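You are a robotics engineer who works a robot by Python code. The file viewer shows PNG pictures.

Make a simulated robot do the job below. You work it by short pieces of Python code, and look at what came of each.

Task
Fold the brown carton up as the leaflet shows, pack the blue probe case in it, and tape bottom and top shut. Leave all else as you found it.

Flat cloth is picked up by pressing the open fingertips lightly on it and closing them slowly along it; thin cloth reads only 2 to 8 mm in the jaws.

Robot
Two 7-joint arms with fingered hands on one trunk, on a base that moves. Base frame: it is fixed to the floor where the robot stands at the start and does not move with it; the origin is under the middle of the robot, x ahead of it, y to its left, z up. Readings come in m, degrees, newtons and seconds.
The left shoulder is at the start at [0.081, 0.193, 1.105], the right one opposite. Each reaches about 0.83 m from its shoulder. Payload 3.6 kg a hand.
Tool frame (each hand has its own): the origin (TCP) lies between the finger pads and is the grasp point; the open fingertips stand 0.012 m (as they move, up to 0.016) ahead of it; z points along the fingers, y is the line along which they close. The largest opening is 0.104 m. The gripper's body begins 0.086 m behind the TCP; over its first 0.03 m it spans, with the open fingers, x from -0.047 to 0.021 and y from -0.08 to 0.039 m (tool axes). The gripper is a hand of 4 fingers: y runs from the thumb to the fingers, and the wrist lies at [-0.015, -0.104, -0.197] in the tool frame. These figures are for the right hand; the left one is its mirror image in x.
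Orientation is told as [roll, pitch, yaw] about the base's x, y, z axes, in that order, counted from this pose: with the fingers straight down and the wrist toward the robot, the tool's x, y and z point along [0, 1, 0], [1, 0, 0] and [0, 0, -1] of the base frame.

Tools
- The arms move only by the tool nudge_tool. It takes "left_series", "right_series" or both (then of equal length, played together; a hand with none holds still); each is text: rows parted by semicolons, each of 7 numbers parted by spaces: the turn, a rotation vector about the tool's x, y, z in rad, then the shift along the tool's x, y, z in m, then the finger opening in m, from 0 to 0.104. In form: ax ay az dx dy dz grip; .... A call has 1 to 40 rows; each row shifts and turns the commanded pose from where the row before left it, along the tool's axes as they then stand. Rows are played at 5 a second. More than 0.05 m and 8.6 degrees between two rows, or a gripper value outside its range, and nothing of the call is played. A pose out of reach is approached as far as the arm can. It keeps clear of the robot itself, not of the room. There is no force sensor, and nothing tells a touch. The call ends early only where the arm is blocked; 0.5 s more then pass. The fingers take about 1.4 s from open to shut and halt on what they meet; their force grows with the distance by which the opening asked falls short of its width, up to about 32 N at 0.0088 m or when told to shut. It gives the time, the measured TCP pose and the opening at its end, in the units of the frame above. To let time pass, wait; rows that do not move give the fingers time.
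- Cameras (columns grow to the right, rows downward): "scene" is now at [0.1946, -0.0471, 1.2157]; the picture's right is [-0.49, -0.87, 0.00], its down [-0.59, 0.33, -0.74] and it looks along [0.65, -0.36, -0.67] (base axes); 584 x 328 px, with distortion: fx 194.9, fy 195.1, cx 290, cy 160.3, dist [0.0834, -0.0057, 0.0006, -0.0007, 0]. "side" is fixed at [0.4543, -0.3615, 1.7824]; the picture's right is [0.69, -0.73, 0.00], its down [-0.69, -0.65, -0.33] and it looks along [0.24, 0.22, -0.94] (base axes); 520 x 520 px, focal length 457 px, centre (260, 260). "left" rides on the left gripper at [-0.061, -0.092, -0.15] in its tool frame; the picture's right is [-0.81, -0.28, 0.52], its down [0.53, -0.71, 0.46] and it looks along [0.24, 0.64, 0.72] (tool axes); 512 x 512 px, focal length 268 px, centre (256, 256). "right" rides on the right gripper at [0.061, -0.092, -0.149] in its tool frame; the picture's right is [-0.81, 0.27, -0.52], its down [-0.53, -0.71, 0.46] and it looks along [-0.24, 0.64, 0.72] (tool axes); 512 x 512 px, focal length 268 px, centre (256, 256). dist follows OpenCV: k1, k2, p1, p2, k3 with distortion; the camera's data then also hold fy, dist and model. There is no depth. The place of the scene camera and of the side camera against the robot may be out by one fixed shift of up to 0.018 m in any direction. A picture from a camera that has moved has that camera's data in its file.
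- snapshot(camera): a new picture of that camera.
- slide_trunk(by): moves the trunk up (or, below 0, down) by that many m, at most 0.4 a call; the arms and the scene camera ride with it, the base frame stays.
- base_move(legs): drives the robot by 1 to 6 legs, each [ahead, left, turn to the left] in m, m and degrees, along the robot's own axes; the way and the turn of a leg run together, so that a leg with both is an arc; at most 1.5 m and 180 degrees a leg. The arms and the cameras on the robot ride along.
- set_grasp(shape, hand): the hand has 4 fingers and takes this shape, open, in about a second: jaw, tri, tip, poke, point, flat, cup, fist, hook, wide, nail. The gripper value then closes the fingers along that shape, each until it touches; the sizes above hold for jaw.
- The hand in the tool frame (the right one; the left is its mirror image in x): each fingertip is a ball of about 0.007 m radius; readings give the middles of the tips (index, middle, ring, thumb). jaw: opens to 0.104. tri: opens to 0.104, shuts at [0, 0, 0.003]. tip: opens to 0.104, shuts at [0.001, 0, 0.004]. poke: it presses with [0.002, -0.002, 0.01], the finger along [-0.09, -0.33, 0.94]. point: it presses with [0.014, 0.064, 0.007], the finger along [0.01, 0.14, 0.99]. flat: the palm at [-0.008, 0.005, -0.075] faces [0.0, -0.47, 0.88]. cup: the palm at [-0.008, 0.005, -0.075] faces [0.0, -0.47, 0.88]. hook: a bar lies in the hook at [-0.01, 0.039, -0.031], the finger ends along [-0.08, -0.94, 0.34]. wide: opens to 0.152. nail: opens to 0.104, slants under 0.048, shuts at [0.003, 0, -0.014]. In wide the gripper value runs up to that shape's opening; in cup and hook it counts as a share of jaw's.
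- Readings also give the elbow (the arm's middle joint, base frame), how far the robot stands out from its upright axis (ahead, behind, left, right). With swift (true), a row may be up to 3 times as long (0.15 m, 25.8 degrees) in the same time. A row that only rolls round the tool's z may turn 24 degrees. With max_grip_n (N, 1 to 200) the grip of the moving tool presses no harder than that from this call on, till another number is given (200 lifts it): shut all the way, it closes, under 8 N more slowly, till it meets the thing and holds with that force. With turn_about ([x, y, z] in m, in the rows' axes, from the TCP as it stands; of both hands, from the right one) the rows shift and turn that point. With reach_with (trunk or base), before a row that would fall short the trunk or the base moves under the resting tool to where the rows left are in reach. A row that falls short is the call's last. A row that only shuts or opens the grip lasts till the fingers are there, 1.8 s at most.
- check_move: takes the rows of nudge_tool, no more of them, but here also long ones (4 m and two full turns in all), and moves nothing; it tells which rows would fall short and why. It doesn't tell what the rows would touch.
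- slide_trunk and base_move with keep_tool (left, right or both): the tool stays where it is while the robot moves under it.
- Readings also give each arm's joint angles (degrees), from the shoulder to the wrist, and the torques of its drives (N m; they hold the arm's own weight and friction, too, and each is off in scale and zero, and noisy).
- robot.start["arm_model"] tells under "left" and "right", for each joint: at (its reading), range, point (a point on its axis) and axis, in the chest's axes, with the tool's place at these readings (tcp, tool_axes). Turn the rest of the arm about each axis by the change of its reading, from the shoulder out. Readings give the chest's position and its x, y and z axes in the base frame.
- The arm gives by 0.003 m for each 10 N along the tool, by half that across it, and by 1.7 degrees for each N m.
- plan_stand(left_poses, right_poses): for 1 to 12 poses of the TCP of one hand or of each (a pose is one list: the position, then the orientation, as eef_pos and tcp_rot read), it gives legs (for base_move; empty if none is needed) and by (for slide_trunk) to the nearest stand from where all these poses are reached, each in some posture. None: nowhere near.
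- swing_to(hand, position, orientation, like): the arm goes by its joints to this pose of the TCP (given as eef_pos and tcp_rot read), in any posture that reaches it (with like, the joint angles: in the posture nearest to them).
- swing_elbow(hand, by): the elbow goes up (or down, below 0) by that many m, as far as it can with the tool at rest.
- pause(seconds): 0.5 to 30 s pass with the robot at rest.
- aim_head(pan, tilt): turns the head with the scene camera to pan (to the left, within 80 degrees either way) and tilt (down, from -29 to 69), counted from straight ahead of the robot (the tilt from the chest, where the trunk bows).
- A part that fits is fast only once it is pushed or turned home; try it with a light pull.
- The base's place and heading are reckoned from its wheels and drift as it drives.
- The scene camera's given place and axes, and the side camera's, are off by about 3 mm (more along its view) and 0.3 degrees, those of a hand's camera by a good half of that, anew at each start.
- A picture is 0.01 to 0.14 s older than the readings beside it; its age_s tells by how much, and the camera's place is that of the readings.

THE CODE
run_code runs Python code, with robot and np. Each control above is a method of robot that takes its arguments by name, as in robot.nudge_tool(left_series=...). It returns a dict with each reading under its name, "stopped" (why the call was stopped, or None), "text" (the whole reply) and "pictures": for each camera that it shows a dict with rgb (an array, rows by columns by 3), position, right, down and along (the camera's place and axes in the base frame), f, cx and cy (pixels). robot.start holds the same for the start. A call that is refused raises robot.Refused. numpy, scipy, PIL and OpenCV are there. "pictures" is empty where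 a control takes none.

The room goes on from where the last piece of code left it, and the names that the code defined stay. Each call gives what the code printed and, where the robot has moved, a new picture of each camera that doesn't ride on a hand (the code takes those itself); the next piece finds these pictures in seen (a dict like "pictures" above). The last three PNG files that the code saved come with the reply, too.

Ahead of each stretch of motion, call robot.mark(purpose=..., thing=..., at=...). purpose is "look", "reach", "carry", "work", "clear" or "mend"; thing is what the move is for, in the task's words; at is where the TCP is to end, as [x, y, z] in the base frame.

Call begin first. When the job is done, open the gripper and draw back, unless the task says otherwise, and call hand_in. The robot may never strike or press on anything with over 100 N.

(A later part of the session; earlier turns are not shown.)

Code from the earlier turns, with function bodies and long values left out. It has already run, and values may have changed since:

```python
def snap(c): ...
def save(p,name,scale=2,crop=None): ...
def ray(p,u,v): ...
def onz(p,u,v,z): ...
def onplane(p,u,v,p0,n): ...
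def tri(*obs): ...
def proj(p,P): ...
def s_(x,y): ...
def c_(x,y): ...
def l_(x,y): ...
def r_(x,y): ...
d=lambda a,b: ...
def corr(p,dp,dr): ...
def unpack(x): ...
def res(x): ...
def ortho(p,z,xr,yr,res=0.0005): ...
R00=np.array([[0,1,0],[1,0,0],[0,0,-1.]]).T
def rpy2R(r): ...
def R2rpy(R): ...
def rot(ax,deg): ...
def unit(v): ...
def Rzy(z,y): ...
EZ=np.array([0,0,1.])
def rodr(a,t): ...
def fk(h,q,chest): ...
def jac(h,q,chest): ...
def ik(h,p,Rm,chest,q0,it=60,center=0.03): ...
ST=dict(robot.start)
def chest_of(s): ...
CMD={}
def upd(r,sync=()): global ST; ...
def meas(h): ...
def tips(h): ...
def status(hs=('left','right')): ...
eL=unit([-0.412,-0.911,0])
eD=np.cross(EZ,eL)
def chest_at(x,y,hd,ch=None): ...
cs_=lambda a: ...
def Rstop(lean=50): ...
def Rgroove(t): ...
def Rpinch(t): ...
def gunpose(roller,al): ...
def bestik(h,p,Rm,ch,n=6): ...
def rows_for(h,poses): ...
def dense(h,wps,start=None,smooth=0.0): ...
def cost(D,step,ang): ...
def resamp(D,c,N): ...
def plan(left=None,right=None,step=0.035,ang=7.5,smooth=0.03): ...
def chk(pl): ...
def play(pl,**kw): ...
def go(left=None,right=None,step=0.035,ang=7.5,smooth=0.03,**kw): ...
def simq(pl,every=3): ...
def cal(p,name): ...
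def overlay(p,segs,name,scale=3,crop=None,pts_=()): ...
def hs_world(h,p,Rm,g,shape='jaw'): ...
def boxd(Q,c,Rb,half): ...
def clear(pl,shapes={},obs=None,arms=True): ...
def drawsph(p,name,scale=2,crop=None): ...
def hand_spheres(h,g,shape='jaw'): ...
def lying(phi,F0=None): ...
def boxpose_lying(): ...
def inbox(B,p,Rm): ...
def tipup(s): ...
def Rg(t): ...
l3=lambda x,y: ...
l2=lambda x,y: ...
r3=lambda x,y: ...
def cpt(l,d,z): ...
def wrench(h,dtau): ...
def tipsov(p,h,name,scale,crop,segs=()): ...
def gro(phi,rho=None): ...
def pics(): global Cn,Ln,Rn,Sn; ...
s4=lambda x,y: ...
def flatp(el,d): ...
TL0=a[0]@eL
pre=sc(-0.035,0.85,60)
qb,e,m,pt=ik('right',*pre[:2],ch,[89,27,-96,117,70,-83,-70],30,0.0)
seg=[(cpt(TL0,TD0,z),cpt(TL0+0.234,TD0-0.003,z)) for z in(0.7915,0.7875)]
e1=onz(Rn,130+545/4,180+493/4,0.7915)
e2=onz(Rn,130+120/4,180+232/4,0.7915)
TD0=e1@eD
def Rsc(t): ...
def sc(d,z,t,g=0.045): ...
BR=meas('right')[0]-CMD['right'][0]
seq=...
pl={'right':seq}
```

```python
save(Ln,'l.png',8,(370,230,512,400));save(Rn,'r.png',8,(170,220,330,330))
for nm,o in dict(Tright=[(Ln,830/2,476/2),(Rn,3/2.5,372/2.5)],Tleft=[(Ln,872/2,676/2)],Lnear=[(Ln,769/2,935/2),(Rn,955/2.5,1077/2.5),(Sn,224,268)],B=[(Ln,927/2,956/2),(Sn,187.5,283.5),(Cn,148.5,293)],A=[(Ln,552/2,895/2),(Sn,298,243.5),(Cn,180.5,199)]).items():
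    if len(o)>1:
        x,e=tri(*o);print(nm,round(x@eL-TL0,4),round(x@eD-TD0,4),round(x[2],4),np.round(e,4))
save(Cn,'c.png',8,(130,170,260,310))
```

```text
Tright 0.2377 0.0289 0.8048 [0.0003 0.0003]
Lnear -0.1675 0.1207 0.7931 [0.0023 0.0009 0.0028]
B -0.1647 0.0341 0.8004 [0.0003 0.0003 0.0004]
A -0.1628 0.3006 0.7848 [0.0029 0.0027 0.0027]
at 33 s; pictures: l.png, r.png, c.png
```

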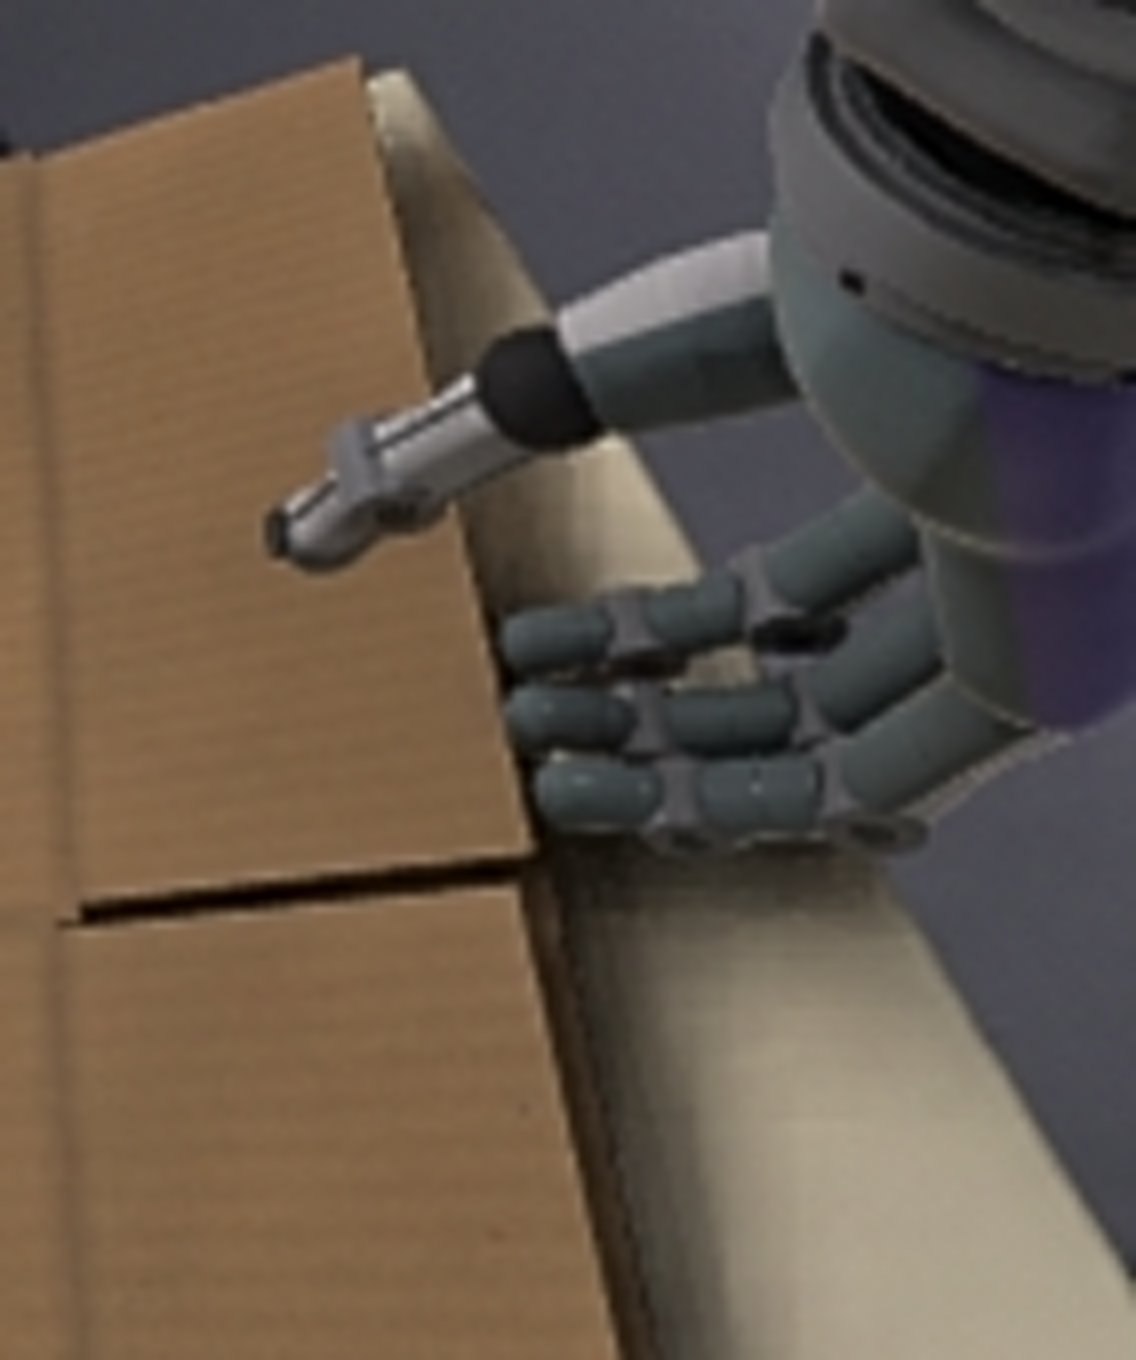

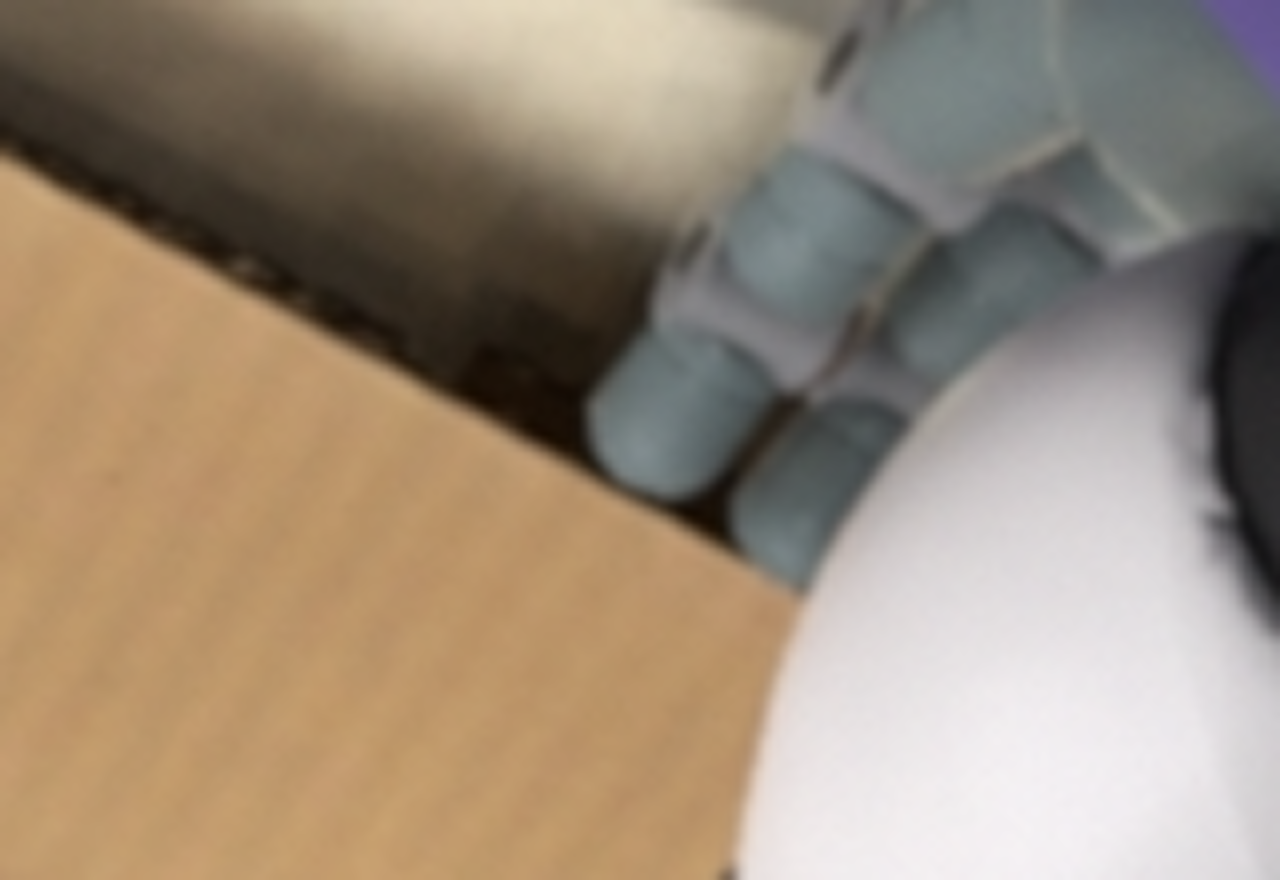

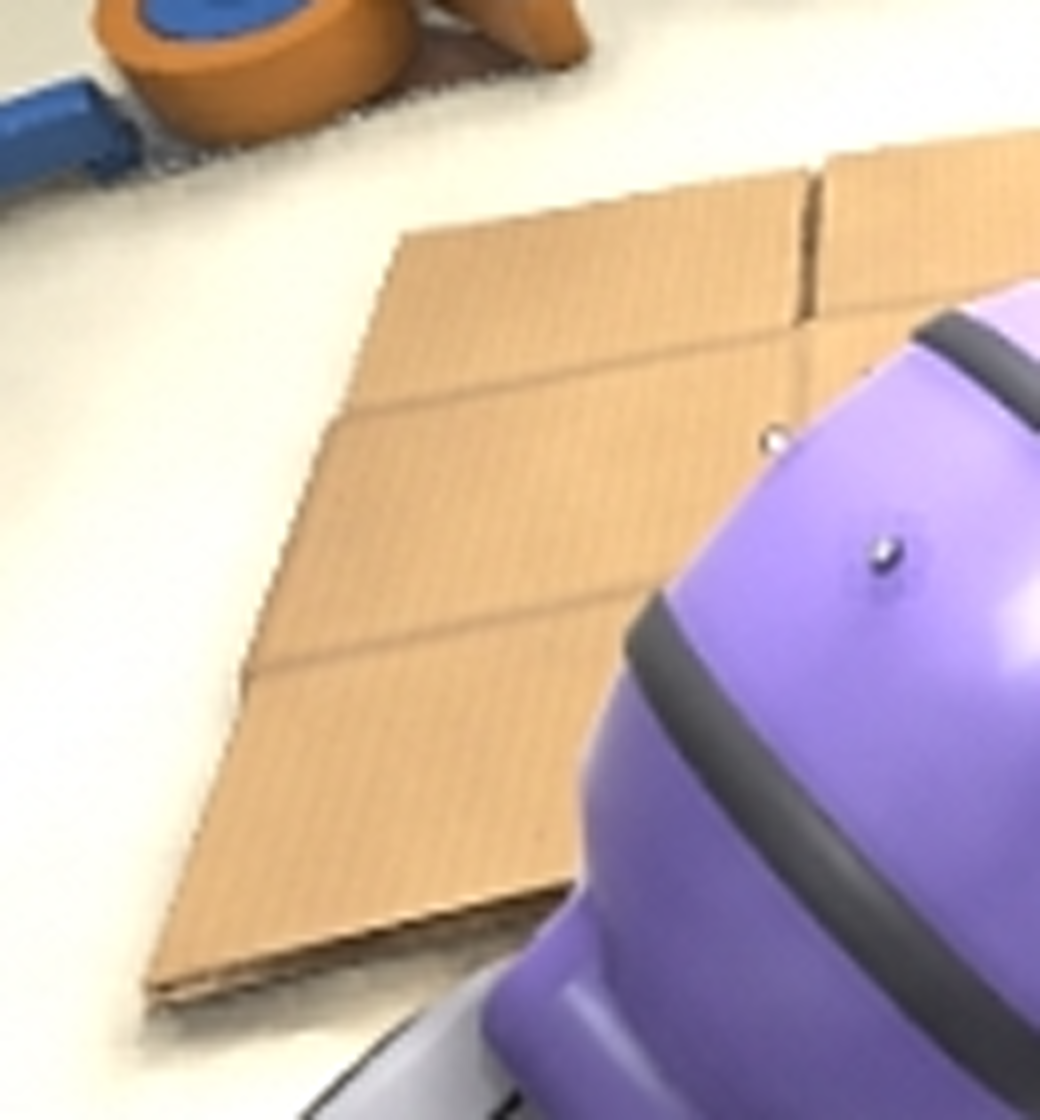

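```python
TLn=TL0+0.004;TDn=TD0+0.029
RP=rot(EZ,-75)@R00@rot([0,1,0],-5)
print(np.array(ST['left_fingertips'])@rot([0,1,0],-5).T)
pp=cpt(TLn+0.015,TDn+0.13,0.0)
def lp(z): return (pp+EZ*(z+0.005),RP,0.03)
robot.mark(purpose='reach',thing='brown carton',at=list(lp(0.80)[0]))
pl=plan(left=[(pp+[0,0.03,0.90],RP,0.03),lp(0.813)]);ok=chk(pl);clear(pl);simq(pl,5)
if ok:
    play(pl);status();print(tips('left'));pics();save(Ln,'l.png',2);save(Rn,'r.png',2)
```

```text
[[-0.0061  0.0573  0.0019]
 [ 0.011   0.0591  0.0047]
 [ 0.0272  0.059   0.0028]
 [ 0.0005 -0.0589  0.0021]]
check 11 rows: every row is in reach
left fingertips at the last pose, as now bent (base frame): [[0.601, -0.334, 0.816], [0.618, -0.331, 0.813], [0.634, -0.327, 0.815], [0.577, -0.22, 0.816]]
  clear ('left', 'table') 0.027 row 10 sphere 5
left 0 [ 0.599 -0.109  1.094] e 0.000 m 35 [ 77.  42. -34.  98. 103. -80. -38.] el [0.41 0.2  1.11] wr [0.61 0.05 1.25]
left 5 [ 0.595 -0.204  0.962] e 0.000 m 48 [ 78.  32. -56.  96.  81. -66. -22.] el [0.42 0.15 1.09] wr [ 0.6  -0.08  1.15]
left 10 [ 0.592 -0.278  0.818] e 0.000 m 39 [ 73.  16. -68.  75.  69. -54. -22.] el [0.42 0.06 1.04] wr [ 0.6  -0.17  1.01]
left pos [ 0.5928 -0.2783  0.8174] rpy [ -4.9   0.  -75. ] err mm [ 0.4 -0.3 -0.6] deg [ 0.  -0.1  0. ] gap 0.0284
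   q [67.2, 13.7, -58.1, 74.8, 62.9, -60.1, -24.9] tau [13.63, -1.38, 3.97, 6.26, 0.42, 0.44, 0.11]
right pos [ 0.4625 -0.2471  0.8328] rpy [  5.9  64.9 155.7] err mm [-0.5 -0.4  0.3] deg [0.1 0.1 0.1] gap 0.0447
   q [86.1, 14.1, -111.2, 115.5, 36.0, -99.8, -46.6] tau [13.16, -1.13, 6.92, 2.21, -0.47, -0.34, 0.01]
t 36.1 base [0.1039, -0.1593, -5.8] chest [0.1358, -0.1649, 1.2364] [0.9206, -0.0956, -0.3786]
[[ 0.593  -0.301   0.814 ]
 [ 0.6086 -0.2965  0.813 ]
 [ 0.6253 -0.2924  0.8155]
 [ 0.5868 -0.2564  0.8142]]
at 36 s; pictures: scene, side, l.png, r.png
```

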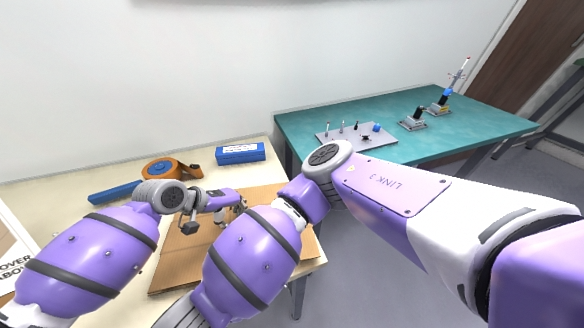

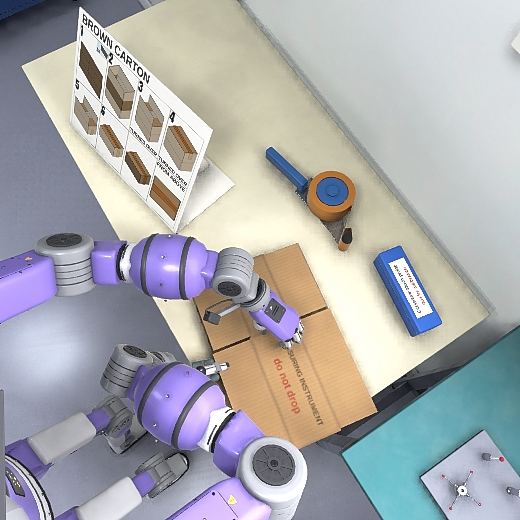

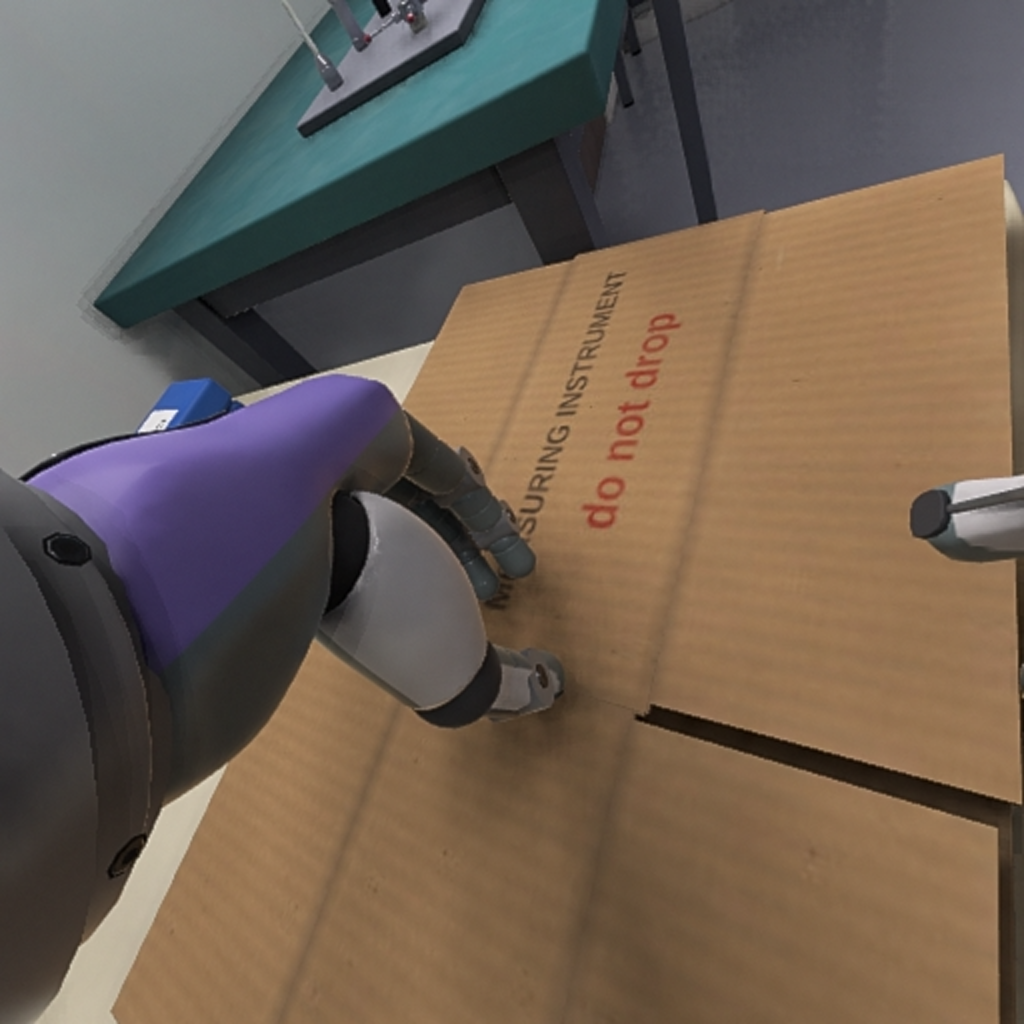

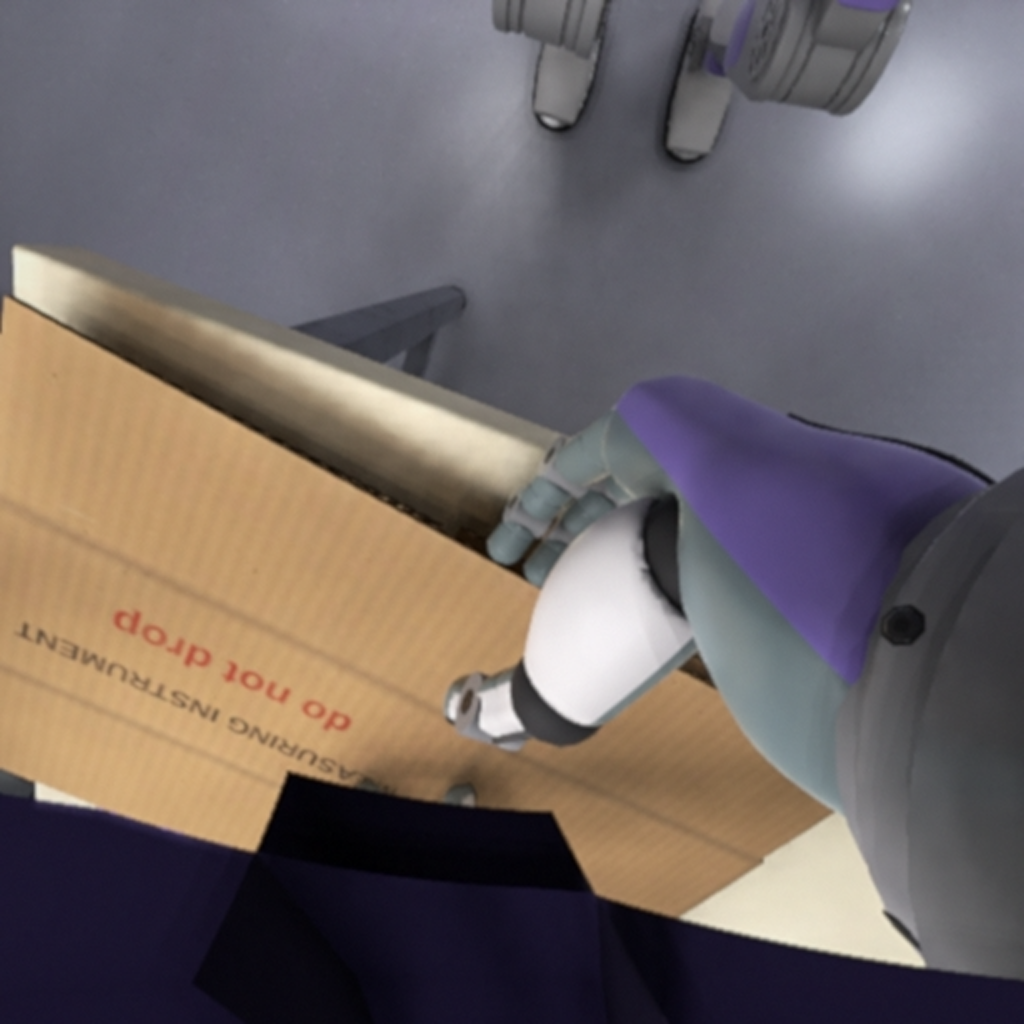

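```python
zs=[0.810,0.8075,0.805,0.8025,0.800,0.798,0.796,0.795];ds=[0.020,0.0202,0.021,0.0218,0.0225,0.023,0.0235,0.024]
robot.mark(purpose='work',thing='brown carton',at=list(lp(zs[-1])[0]))
pl={'left':[lp(z) for z in zs],'right':[sc(d,0.804,25) for d in ds]}
play(pl);status();print(tips('left'));print(np.array([(t@eL-TL0,t@eD-TD0,t[2]) for t in tips('right')]));pics();save(Ln,'l.png',2);save(Rn,'r.png',4,(100,170,400,420))
```

```text
left pos [ 0.5928 -0.2785  0.8055] rpy [ -4.7  -0.4 -74.9] err mm [ 0.4 -0.5  5.5] deg [-0.3 -0.4  0.1] gap 0.0303
   q [66.3, 13.2, -58.3, 73.1, 62.8, -58.4, -26.5] tau [10.07, 0.02, 1.31, 3.29, -0.22, -0.14, 0.01]
right pos [ 0.4665 -0.2485  0.8314] rpy [  5.9  64.8 155.9] err mm [-0.2 -0.2 -1.1] deg [0.1 0.2 0.3] gap 0.0458
   q [86.3, 14.6, -111.1, 115.2, 36.1, -99.1, -47.2] tau [15.1, -0.24, 7.69, 1.91, -1.03, -0.93, 0.02]
t 38.2 base [0.1038, -0.1593, -5.8] chest [0.1354, -0.1648, 1.2365] [0.9209, -0.0957, -0.3779]
[[ 0.593  -0.3012  0.8022]
 [ 0.6079 -0.2961  0.8019]
 [ 0.6253 -0.2925  0.8039]
 [ 0.5867 -0.2566  0.8021]]
[[0.0505 0.0227 0.8024]
 [0.0316 0.0229 0.8016]
 [0.0162 0.021  0.8031]
 [0.044  0.0476 0.8579]]
at 38 s; pictures: scene, side, l.png, r.png
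```

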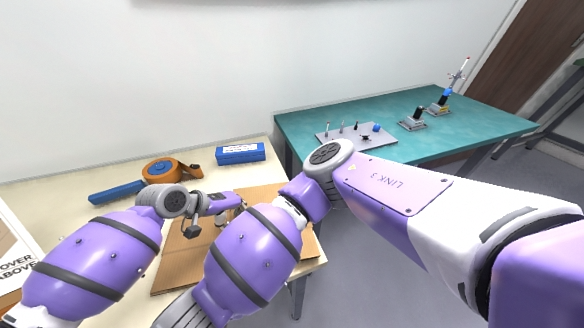

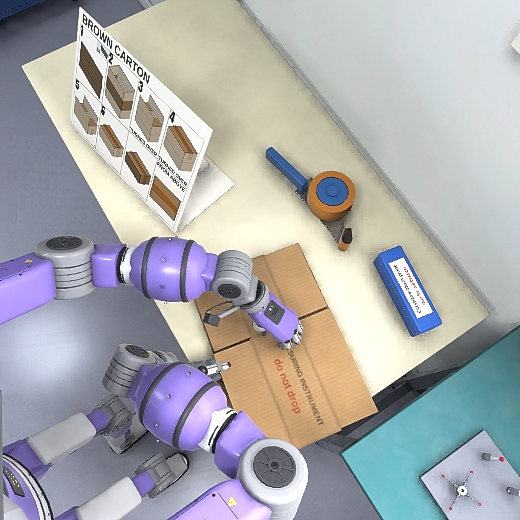

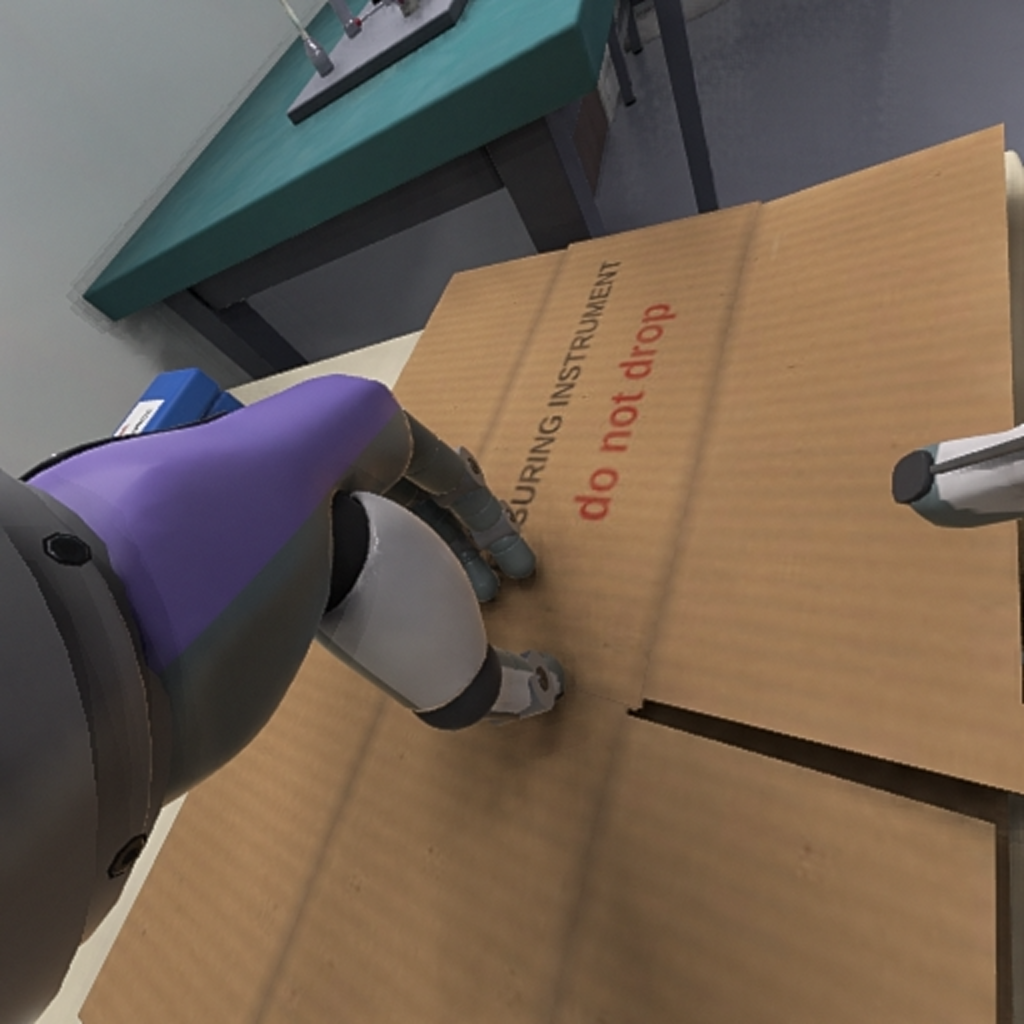

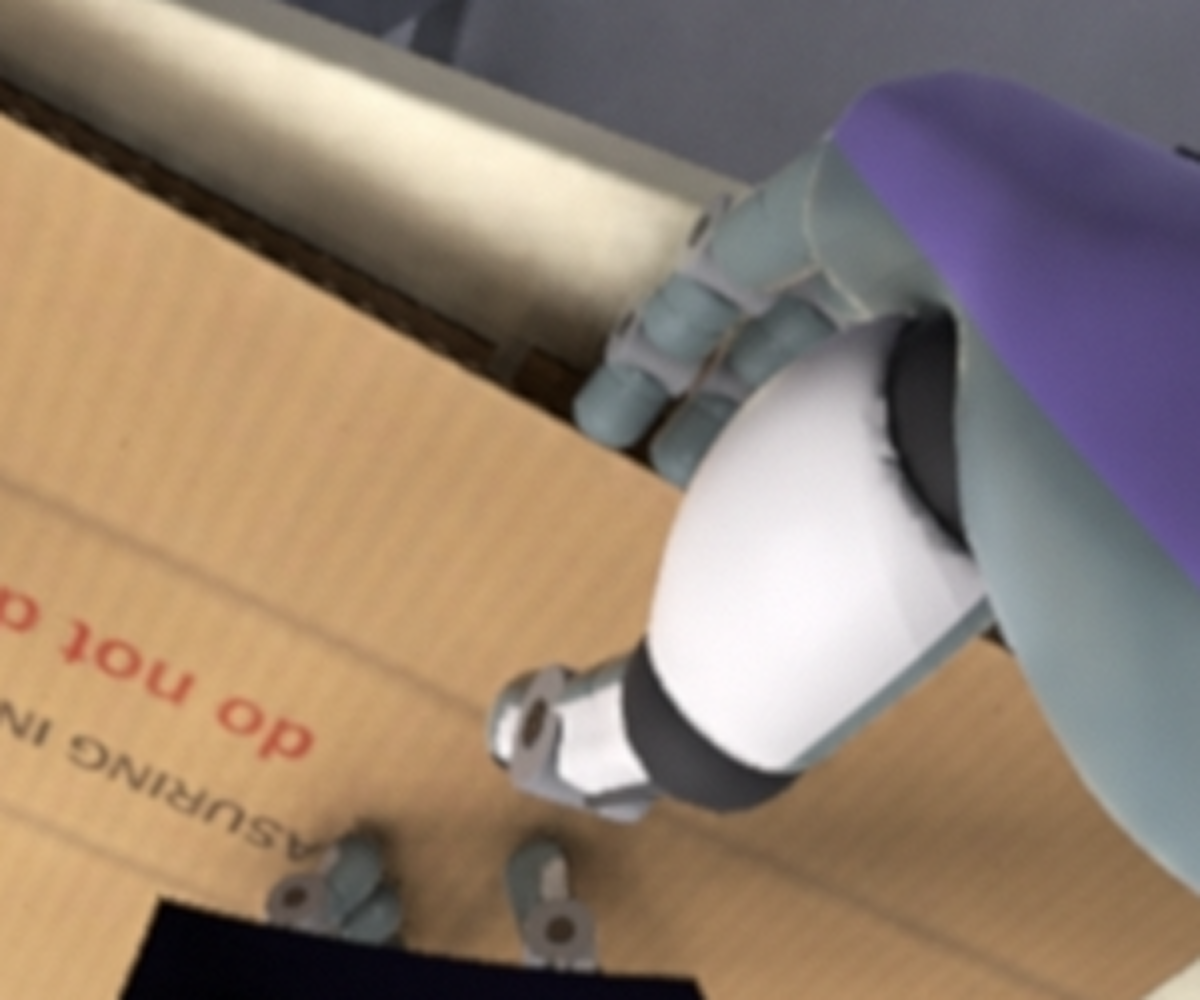

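```python
def tarc(th,rho=0.0,t=25):
    c,s=cs_(th);r=0.082+rho
    return sc(0.112-r*c-0.0068,0.790+r*s+0.002,t)
seq=[tarc(a,-0.0005,25+max(0,a-10)*0.4) for a in(11,15,20,25,30,35,40,45)]
robot.mark(purpose='work',thing='brown carton',at=list(seq[-1][0]))
play({'right':seq});status();print(np.array([(t@eL-TL0,t@eD-TD0,t[2]) for t in tips('right')]));pics();save(Ln,'l.png',2);save(Rn,'r.png',4,(100,170,400,420))
```

```text
left pos [ 0.595  -0.279   0.8071] rpy [ -4.5  -0.6 -74.9] err mm [ 2.6 -1.   7.1] deg [-0.4 -0.6  0.1] gap 0.0314
   q [66.3, 13.2, -58.2, 73.2, 62.5, -58.2, -26.4] tau [8.27, -1.29, -0.17, 3.66, 0.67, -1.07, 0.12]
right pos [ 0.4914 -0.26    0.8753] rpy [  6.2  50.7 155.8] err mm [-2.8  0.8 -0.1] deg [ 0.   0.3 -0. ] gap 0.0444
   q [92.4, 22.1, -99.2, 115.6, 55.9, -93.7, -60.9] tau [16.91, 0.2, 10.34, 0.42, -1.9, -0.53, 0.04]
t 40.3 base [0.1039, -0.1593, -5.8] chest [0.1354, -0.1647, 1.2365] [0.9209, -0.0957, -0.378]
[[0.0507 0.0434 0.8495]
 [0.0331 0.0454 0.8514]
 [0.0164 0.0421 0.8504]
 [0.0442 0.081  0.8973]]
at 40 s; pictures: scene, side, l.png, r.png
```

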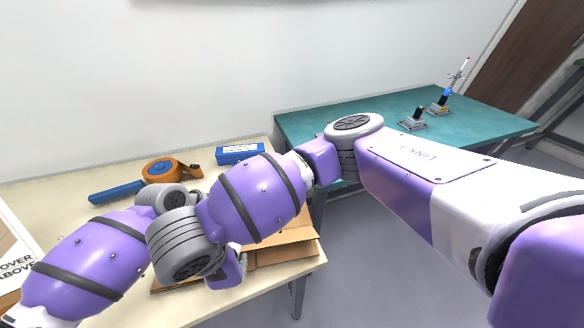

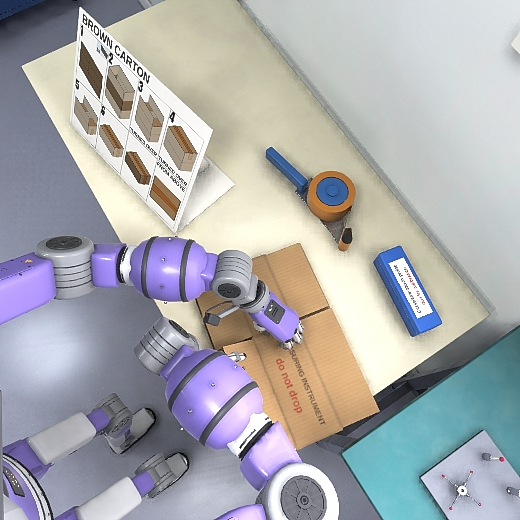

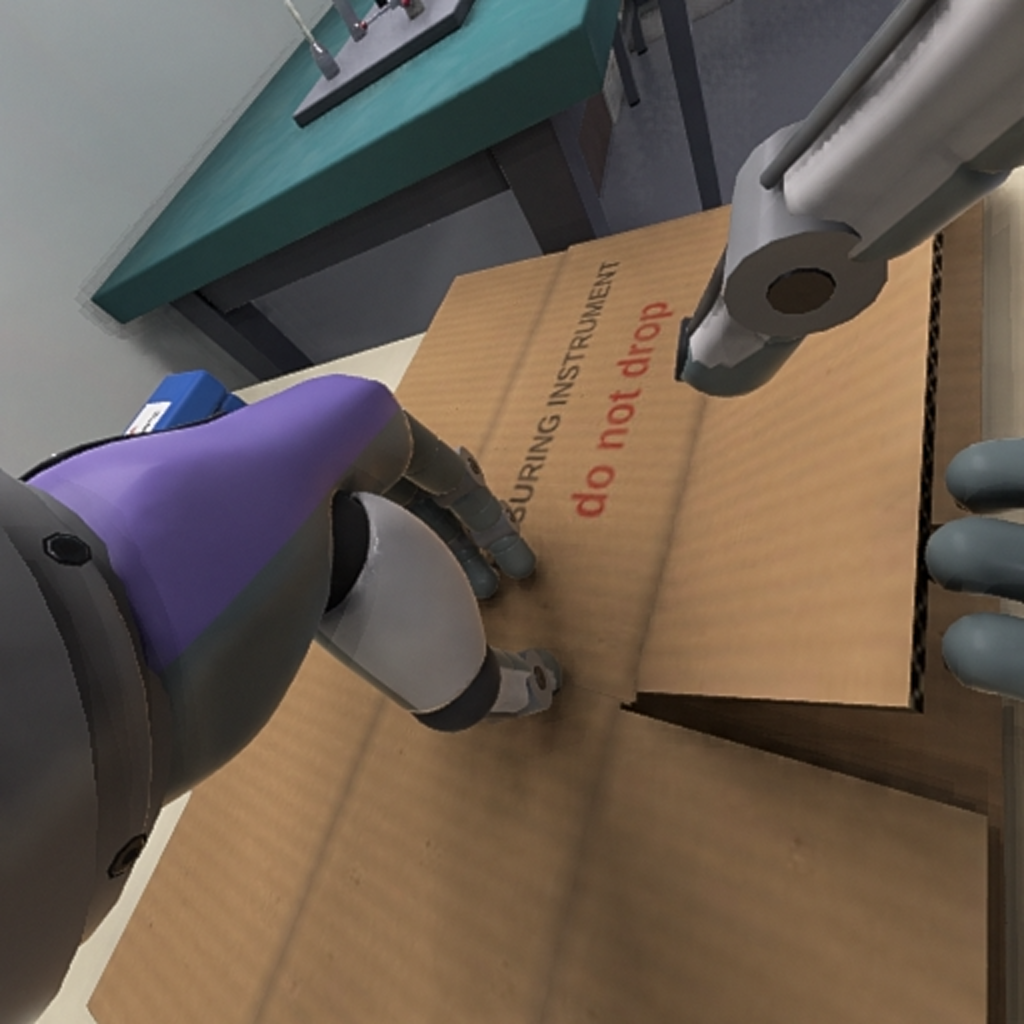

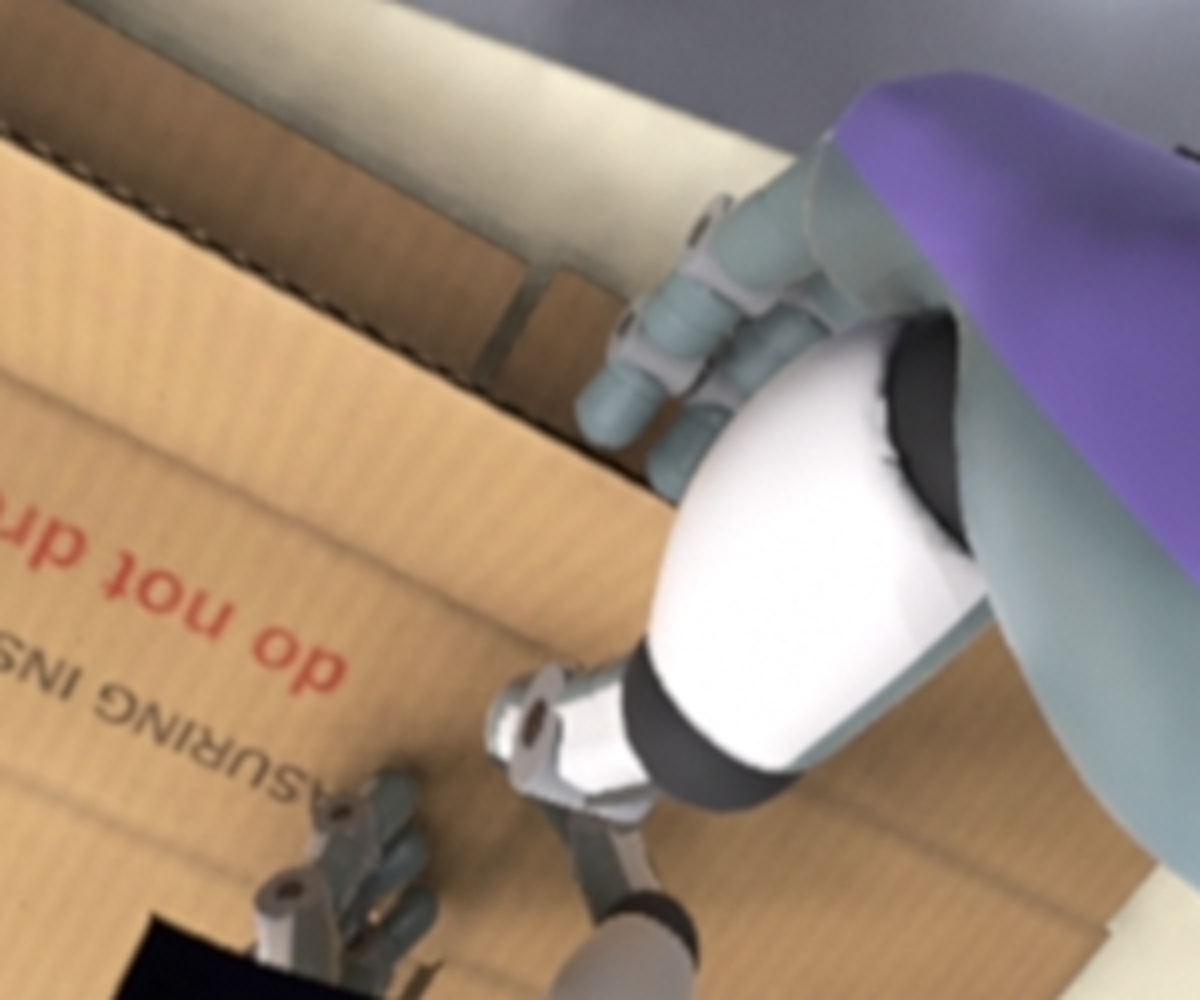

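```python
seq=[tarc(43,0.002,39),tarc(38,0.004,37),tarc(33,0.005,35),tarc(28,0.006,33),tarc(22,0.008,31),tarc(16,0.009,29)]
robot.mark(purpose='reach',thing='brown carton',at=list(seq[-1][0]))
p=CMD['left'][0]
play({'right':seq,'left':[(p+0.002*EZ,RP,0.03)]*len(seq)});status();print(np.array([(t@eL-TL0,t@eD-TD0,t[2]) for t in tips('right')]));pics();save(Ln,'l.png',2);save(Rn,'r.png',4,(100,170,400,420))
```

```text
left pos [ 0.595  -0.2783  0.805 ] rpy [ -4.6  -0.5 -74.9] err mm [ 2.6 -0.3  3. ] deg [-0.4 -0.5  0.1] gap 0.0288
   q [66.2, 13.3, -58.1, 73.4, 62.6, -58.2, -26.5] tau [10.86, -1.53, 0.98, 4.51, 0.49, -0.61, 0.09]
right pos [ 0.463  -0.2468  0.8451] rpy [  5.8  60.8 155.4] err mm [ 0.3 -0.3  0.2] deg [ 0.2  0.1 -0.1] gap 0.0443
   q [87.4, 16.0, -107.8, 117.4, 41.0, -98.9, -49.0] tau [12.62, -1.54, 6.8, 2.3, -0.23, -0.33, 0.07]
t 42.0 base [0.1039, -0.1593, -5.8] chest [0.136, -0.1655, 1.236] [0.9206, -0.0956, -0.3786]
[[0.0502 0.0168 0.8168]
 [0.034  0.018  0.8162]
 [0.016  0.0154 0.8176]
 [0.044  0.0455 0.8705]]
at 42 s; pictures: scene, side, l.png, r.png
```

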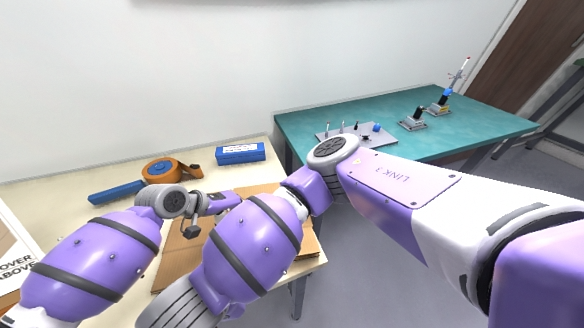

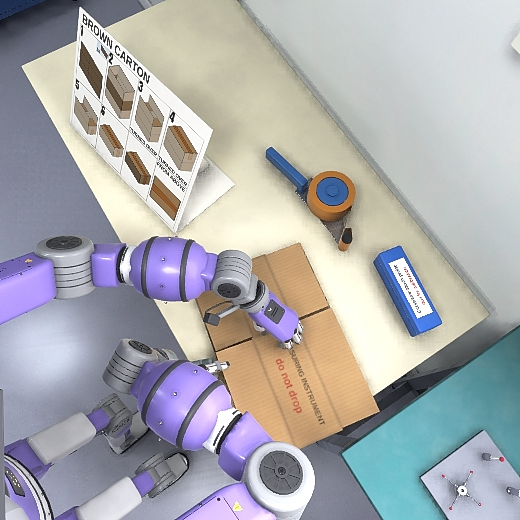

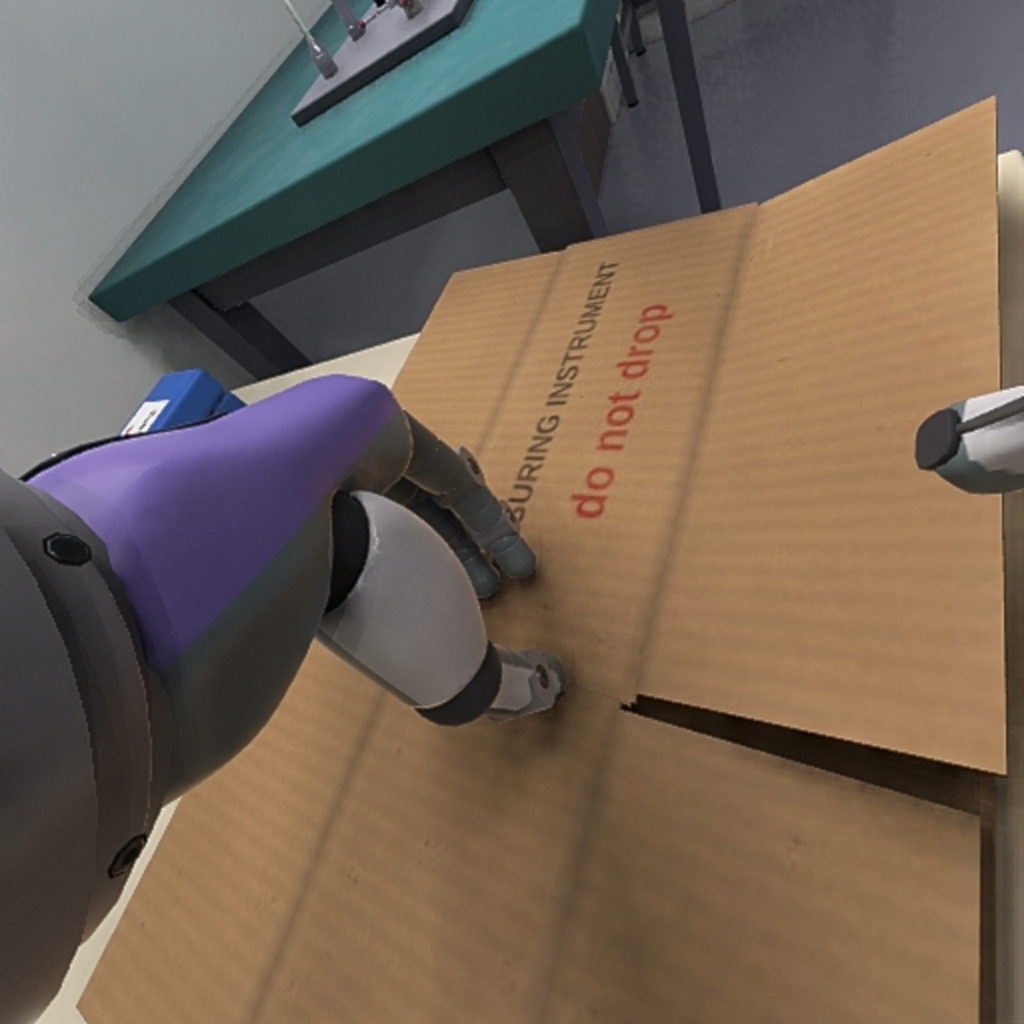

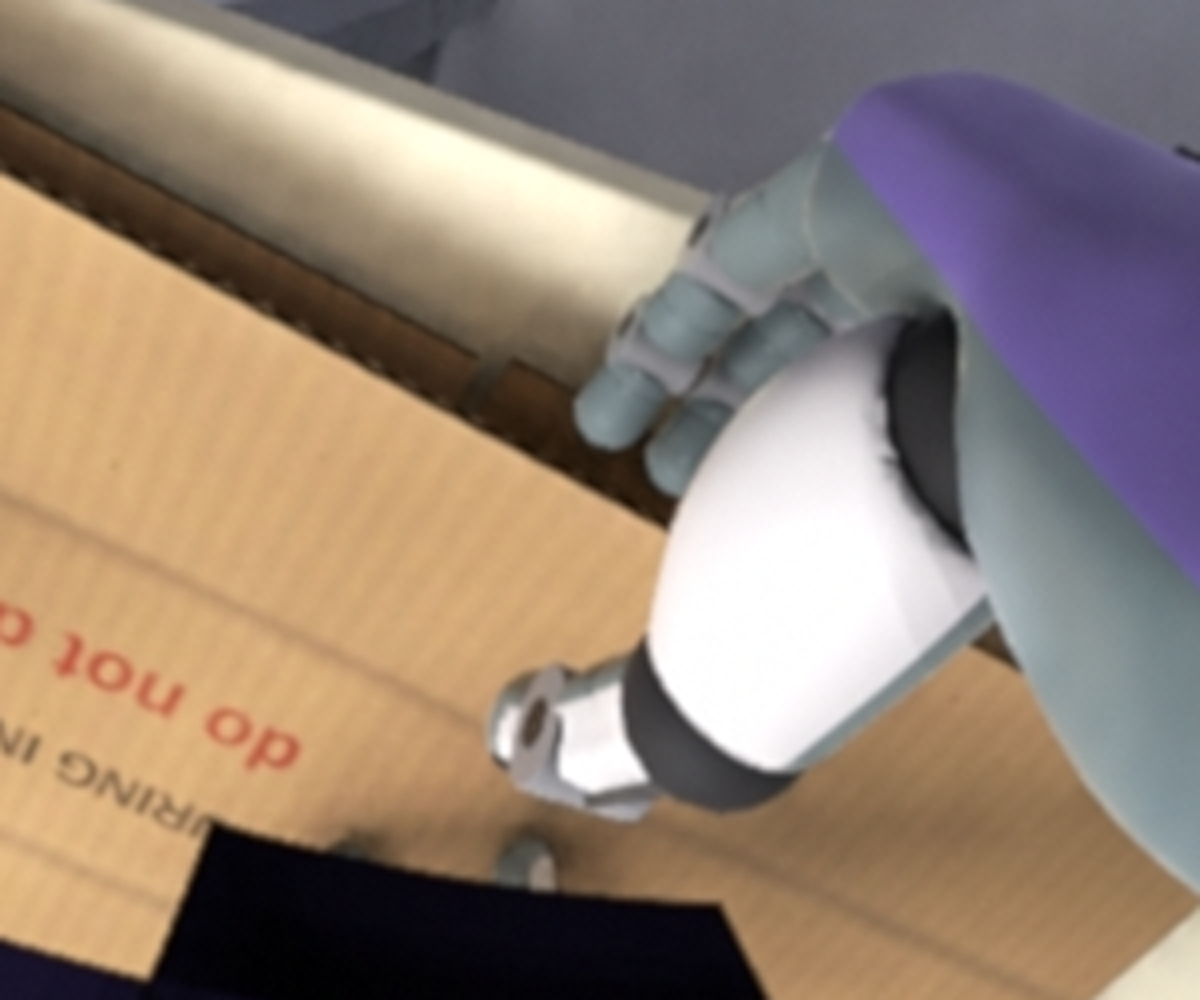

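```python
a=onplane(Ln,1005/2,773/2,cpt(TLn+0.001,0,0),eL);b=onplane(Ln,638/2,695/2,cpt(TLn+0.001,0,0),eL);print(a@eD-TD0,a[2],b@eD-TD0,b[2],np.degrees(np.arctan2(a[2]-b[2],(b-a)@eD)))
seq=[sc(0.017,0.806,31),sc(0.020,0.7995,33),sc(0.032,0.7985,33),sc(0.045,0.798,33,0.04),sc(0.057,0.7965,34,0.03),sc(0.066,0.795,35,0.02),sc(0.069,0.7945,35,0.012),sc(0.069,0.7945,35,0.006)]
seq.append((seq[-1][0],seq[-1][1],0.0))
robot.mark(purpose='reach',thing='brown carton',at=list(seq[-1][0]))
pl={'right':seq};ok=chk(pl);clear(pl)
if ok: play(pl,max_grip_n=25)
status();print(ST['right_fingertips']);print(np.array([(t@eL-TL0,t@eD-TD0,t[2]) for t in tips('right')]));pics();save(Ln,'l.png',2);save(Rn,'r.png',4,(100,170,400,420))
```

```text
0.039807301721380695 0.8194571823445969 0.11735497039983978 0.7971698471902344 16.034743270982972
check 9 rows: every row is in reach
right fingertips at the last pose, as now bent (base frame): [[0.486, -0.264, 0.779], [0.494, -0.249, 0.778], [0.5, -0.232, 0.779], [0.52, -0.272, 0.828]]
  clear ('right', 'table') 0.007 row 7 sphere 6
  clear ('l', 'r') 0.018 row 5 sphere (26, 24)
left pos [ 0.593  -0.2782  0.8056] rpy [ -4.6  -0.6 -74.9] err mm [ 0.6 -0.2  3.6] deg [-0.5 -0.5  0.1] gap 0.0307
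   q [66.1, 13.3, -58.2, 73.2, 62.7, -58.2, -26.6] tau [11.19, -0.34, 1.59, 4.54, 0.36, -0.64, 0.09]
right pos [ 0.4986 -0.2614  0.806 ] rpy [  5.4  54.4 155.1] err mm [-3.3  2.8  0.8] deg [ 0.6  0.4 -0.1] gap 0.0125
   q [87.6, 19.7, -106.9, 107.5, 45.3, -86.1, -59.4] tau [12.96, 2.47, 4.85, -0.7, -1.2, -0.45, 0.14]
t 44.5 base [0.1038, -0.1593, -5.8] chest [0.1365, -0.164, 1.2365] [0.9213, -0.0957, -0.377]
[[0.0052, 0.008, 0.0016], [-0.0107, 0.0076, 0.0015], [-0.0268, 0.0095, -0.0002], [0.0011, -0.0042, -0.0008]]
[[0.0478 0.0628 0.7989]
 [0.032  0.0644 0.7984]
 [0.0158 0.0633 0.7969]
 [0.0435 0.0684 0.8099]]
at 44 s; pictures: scene, side, l.png, r.png
```

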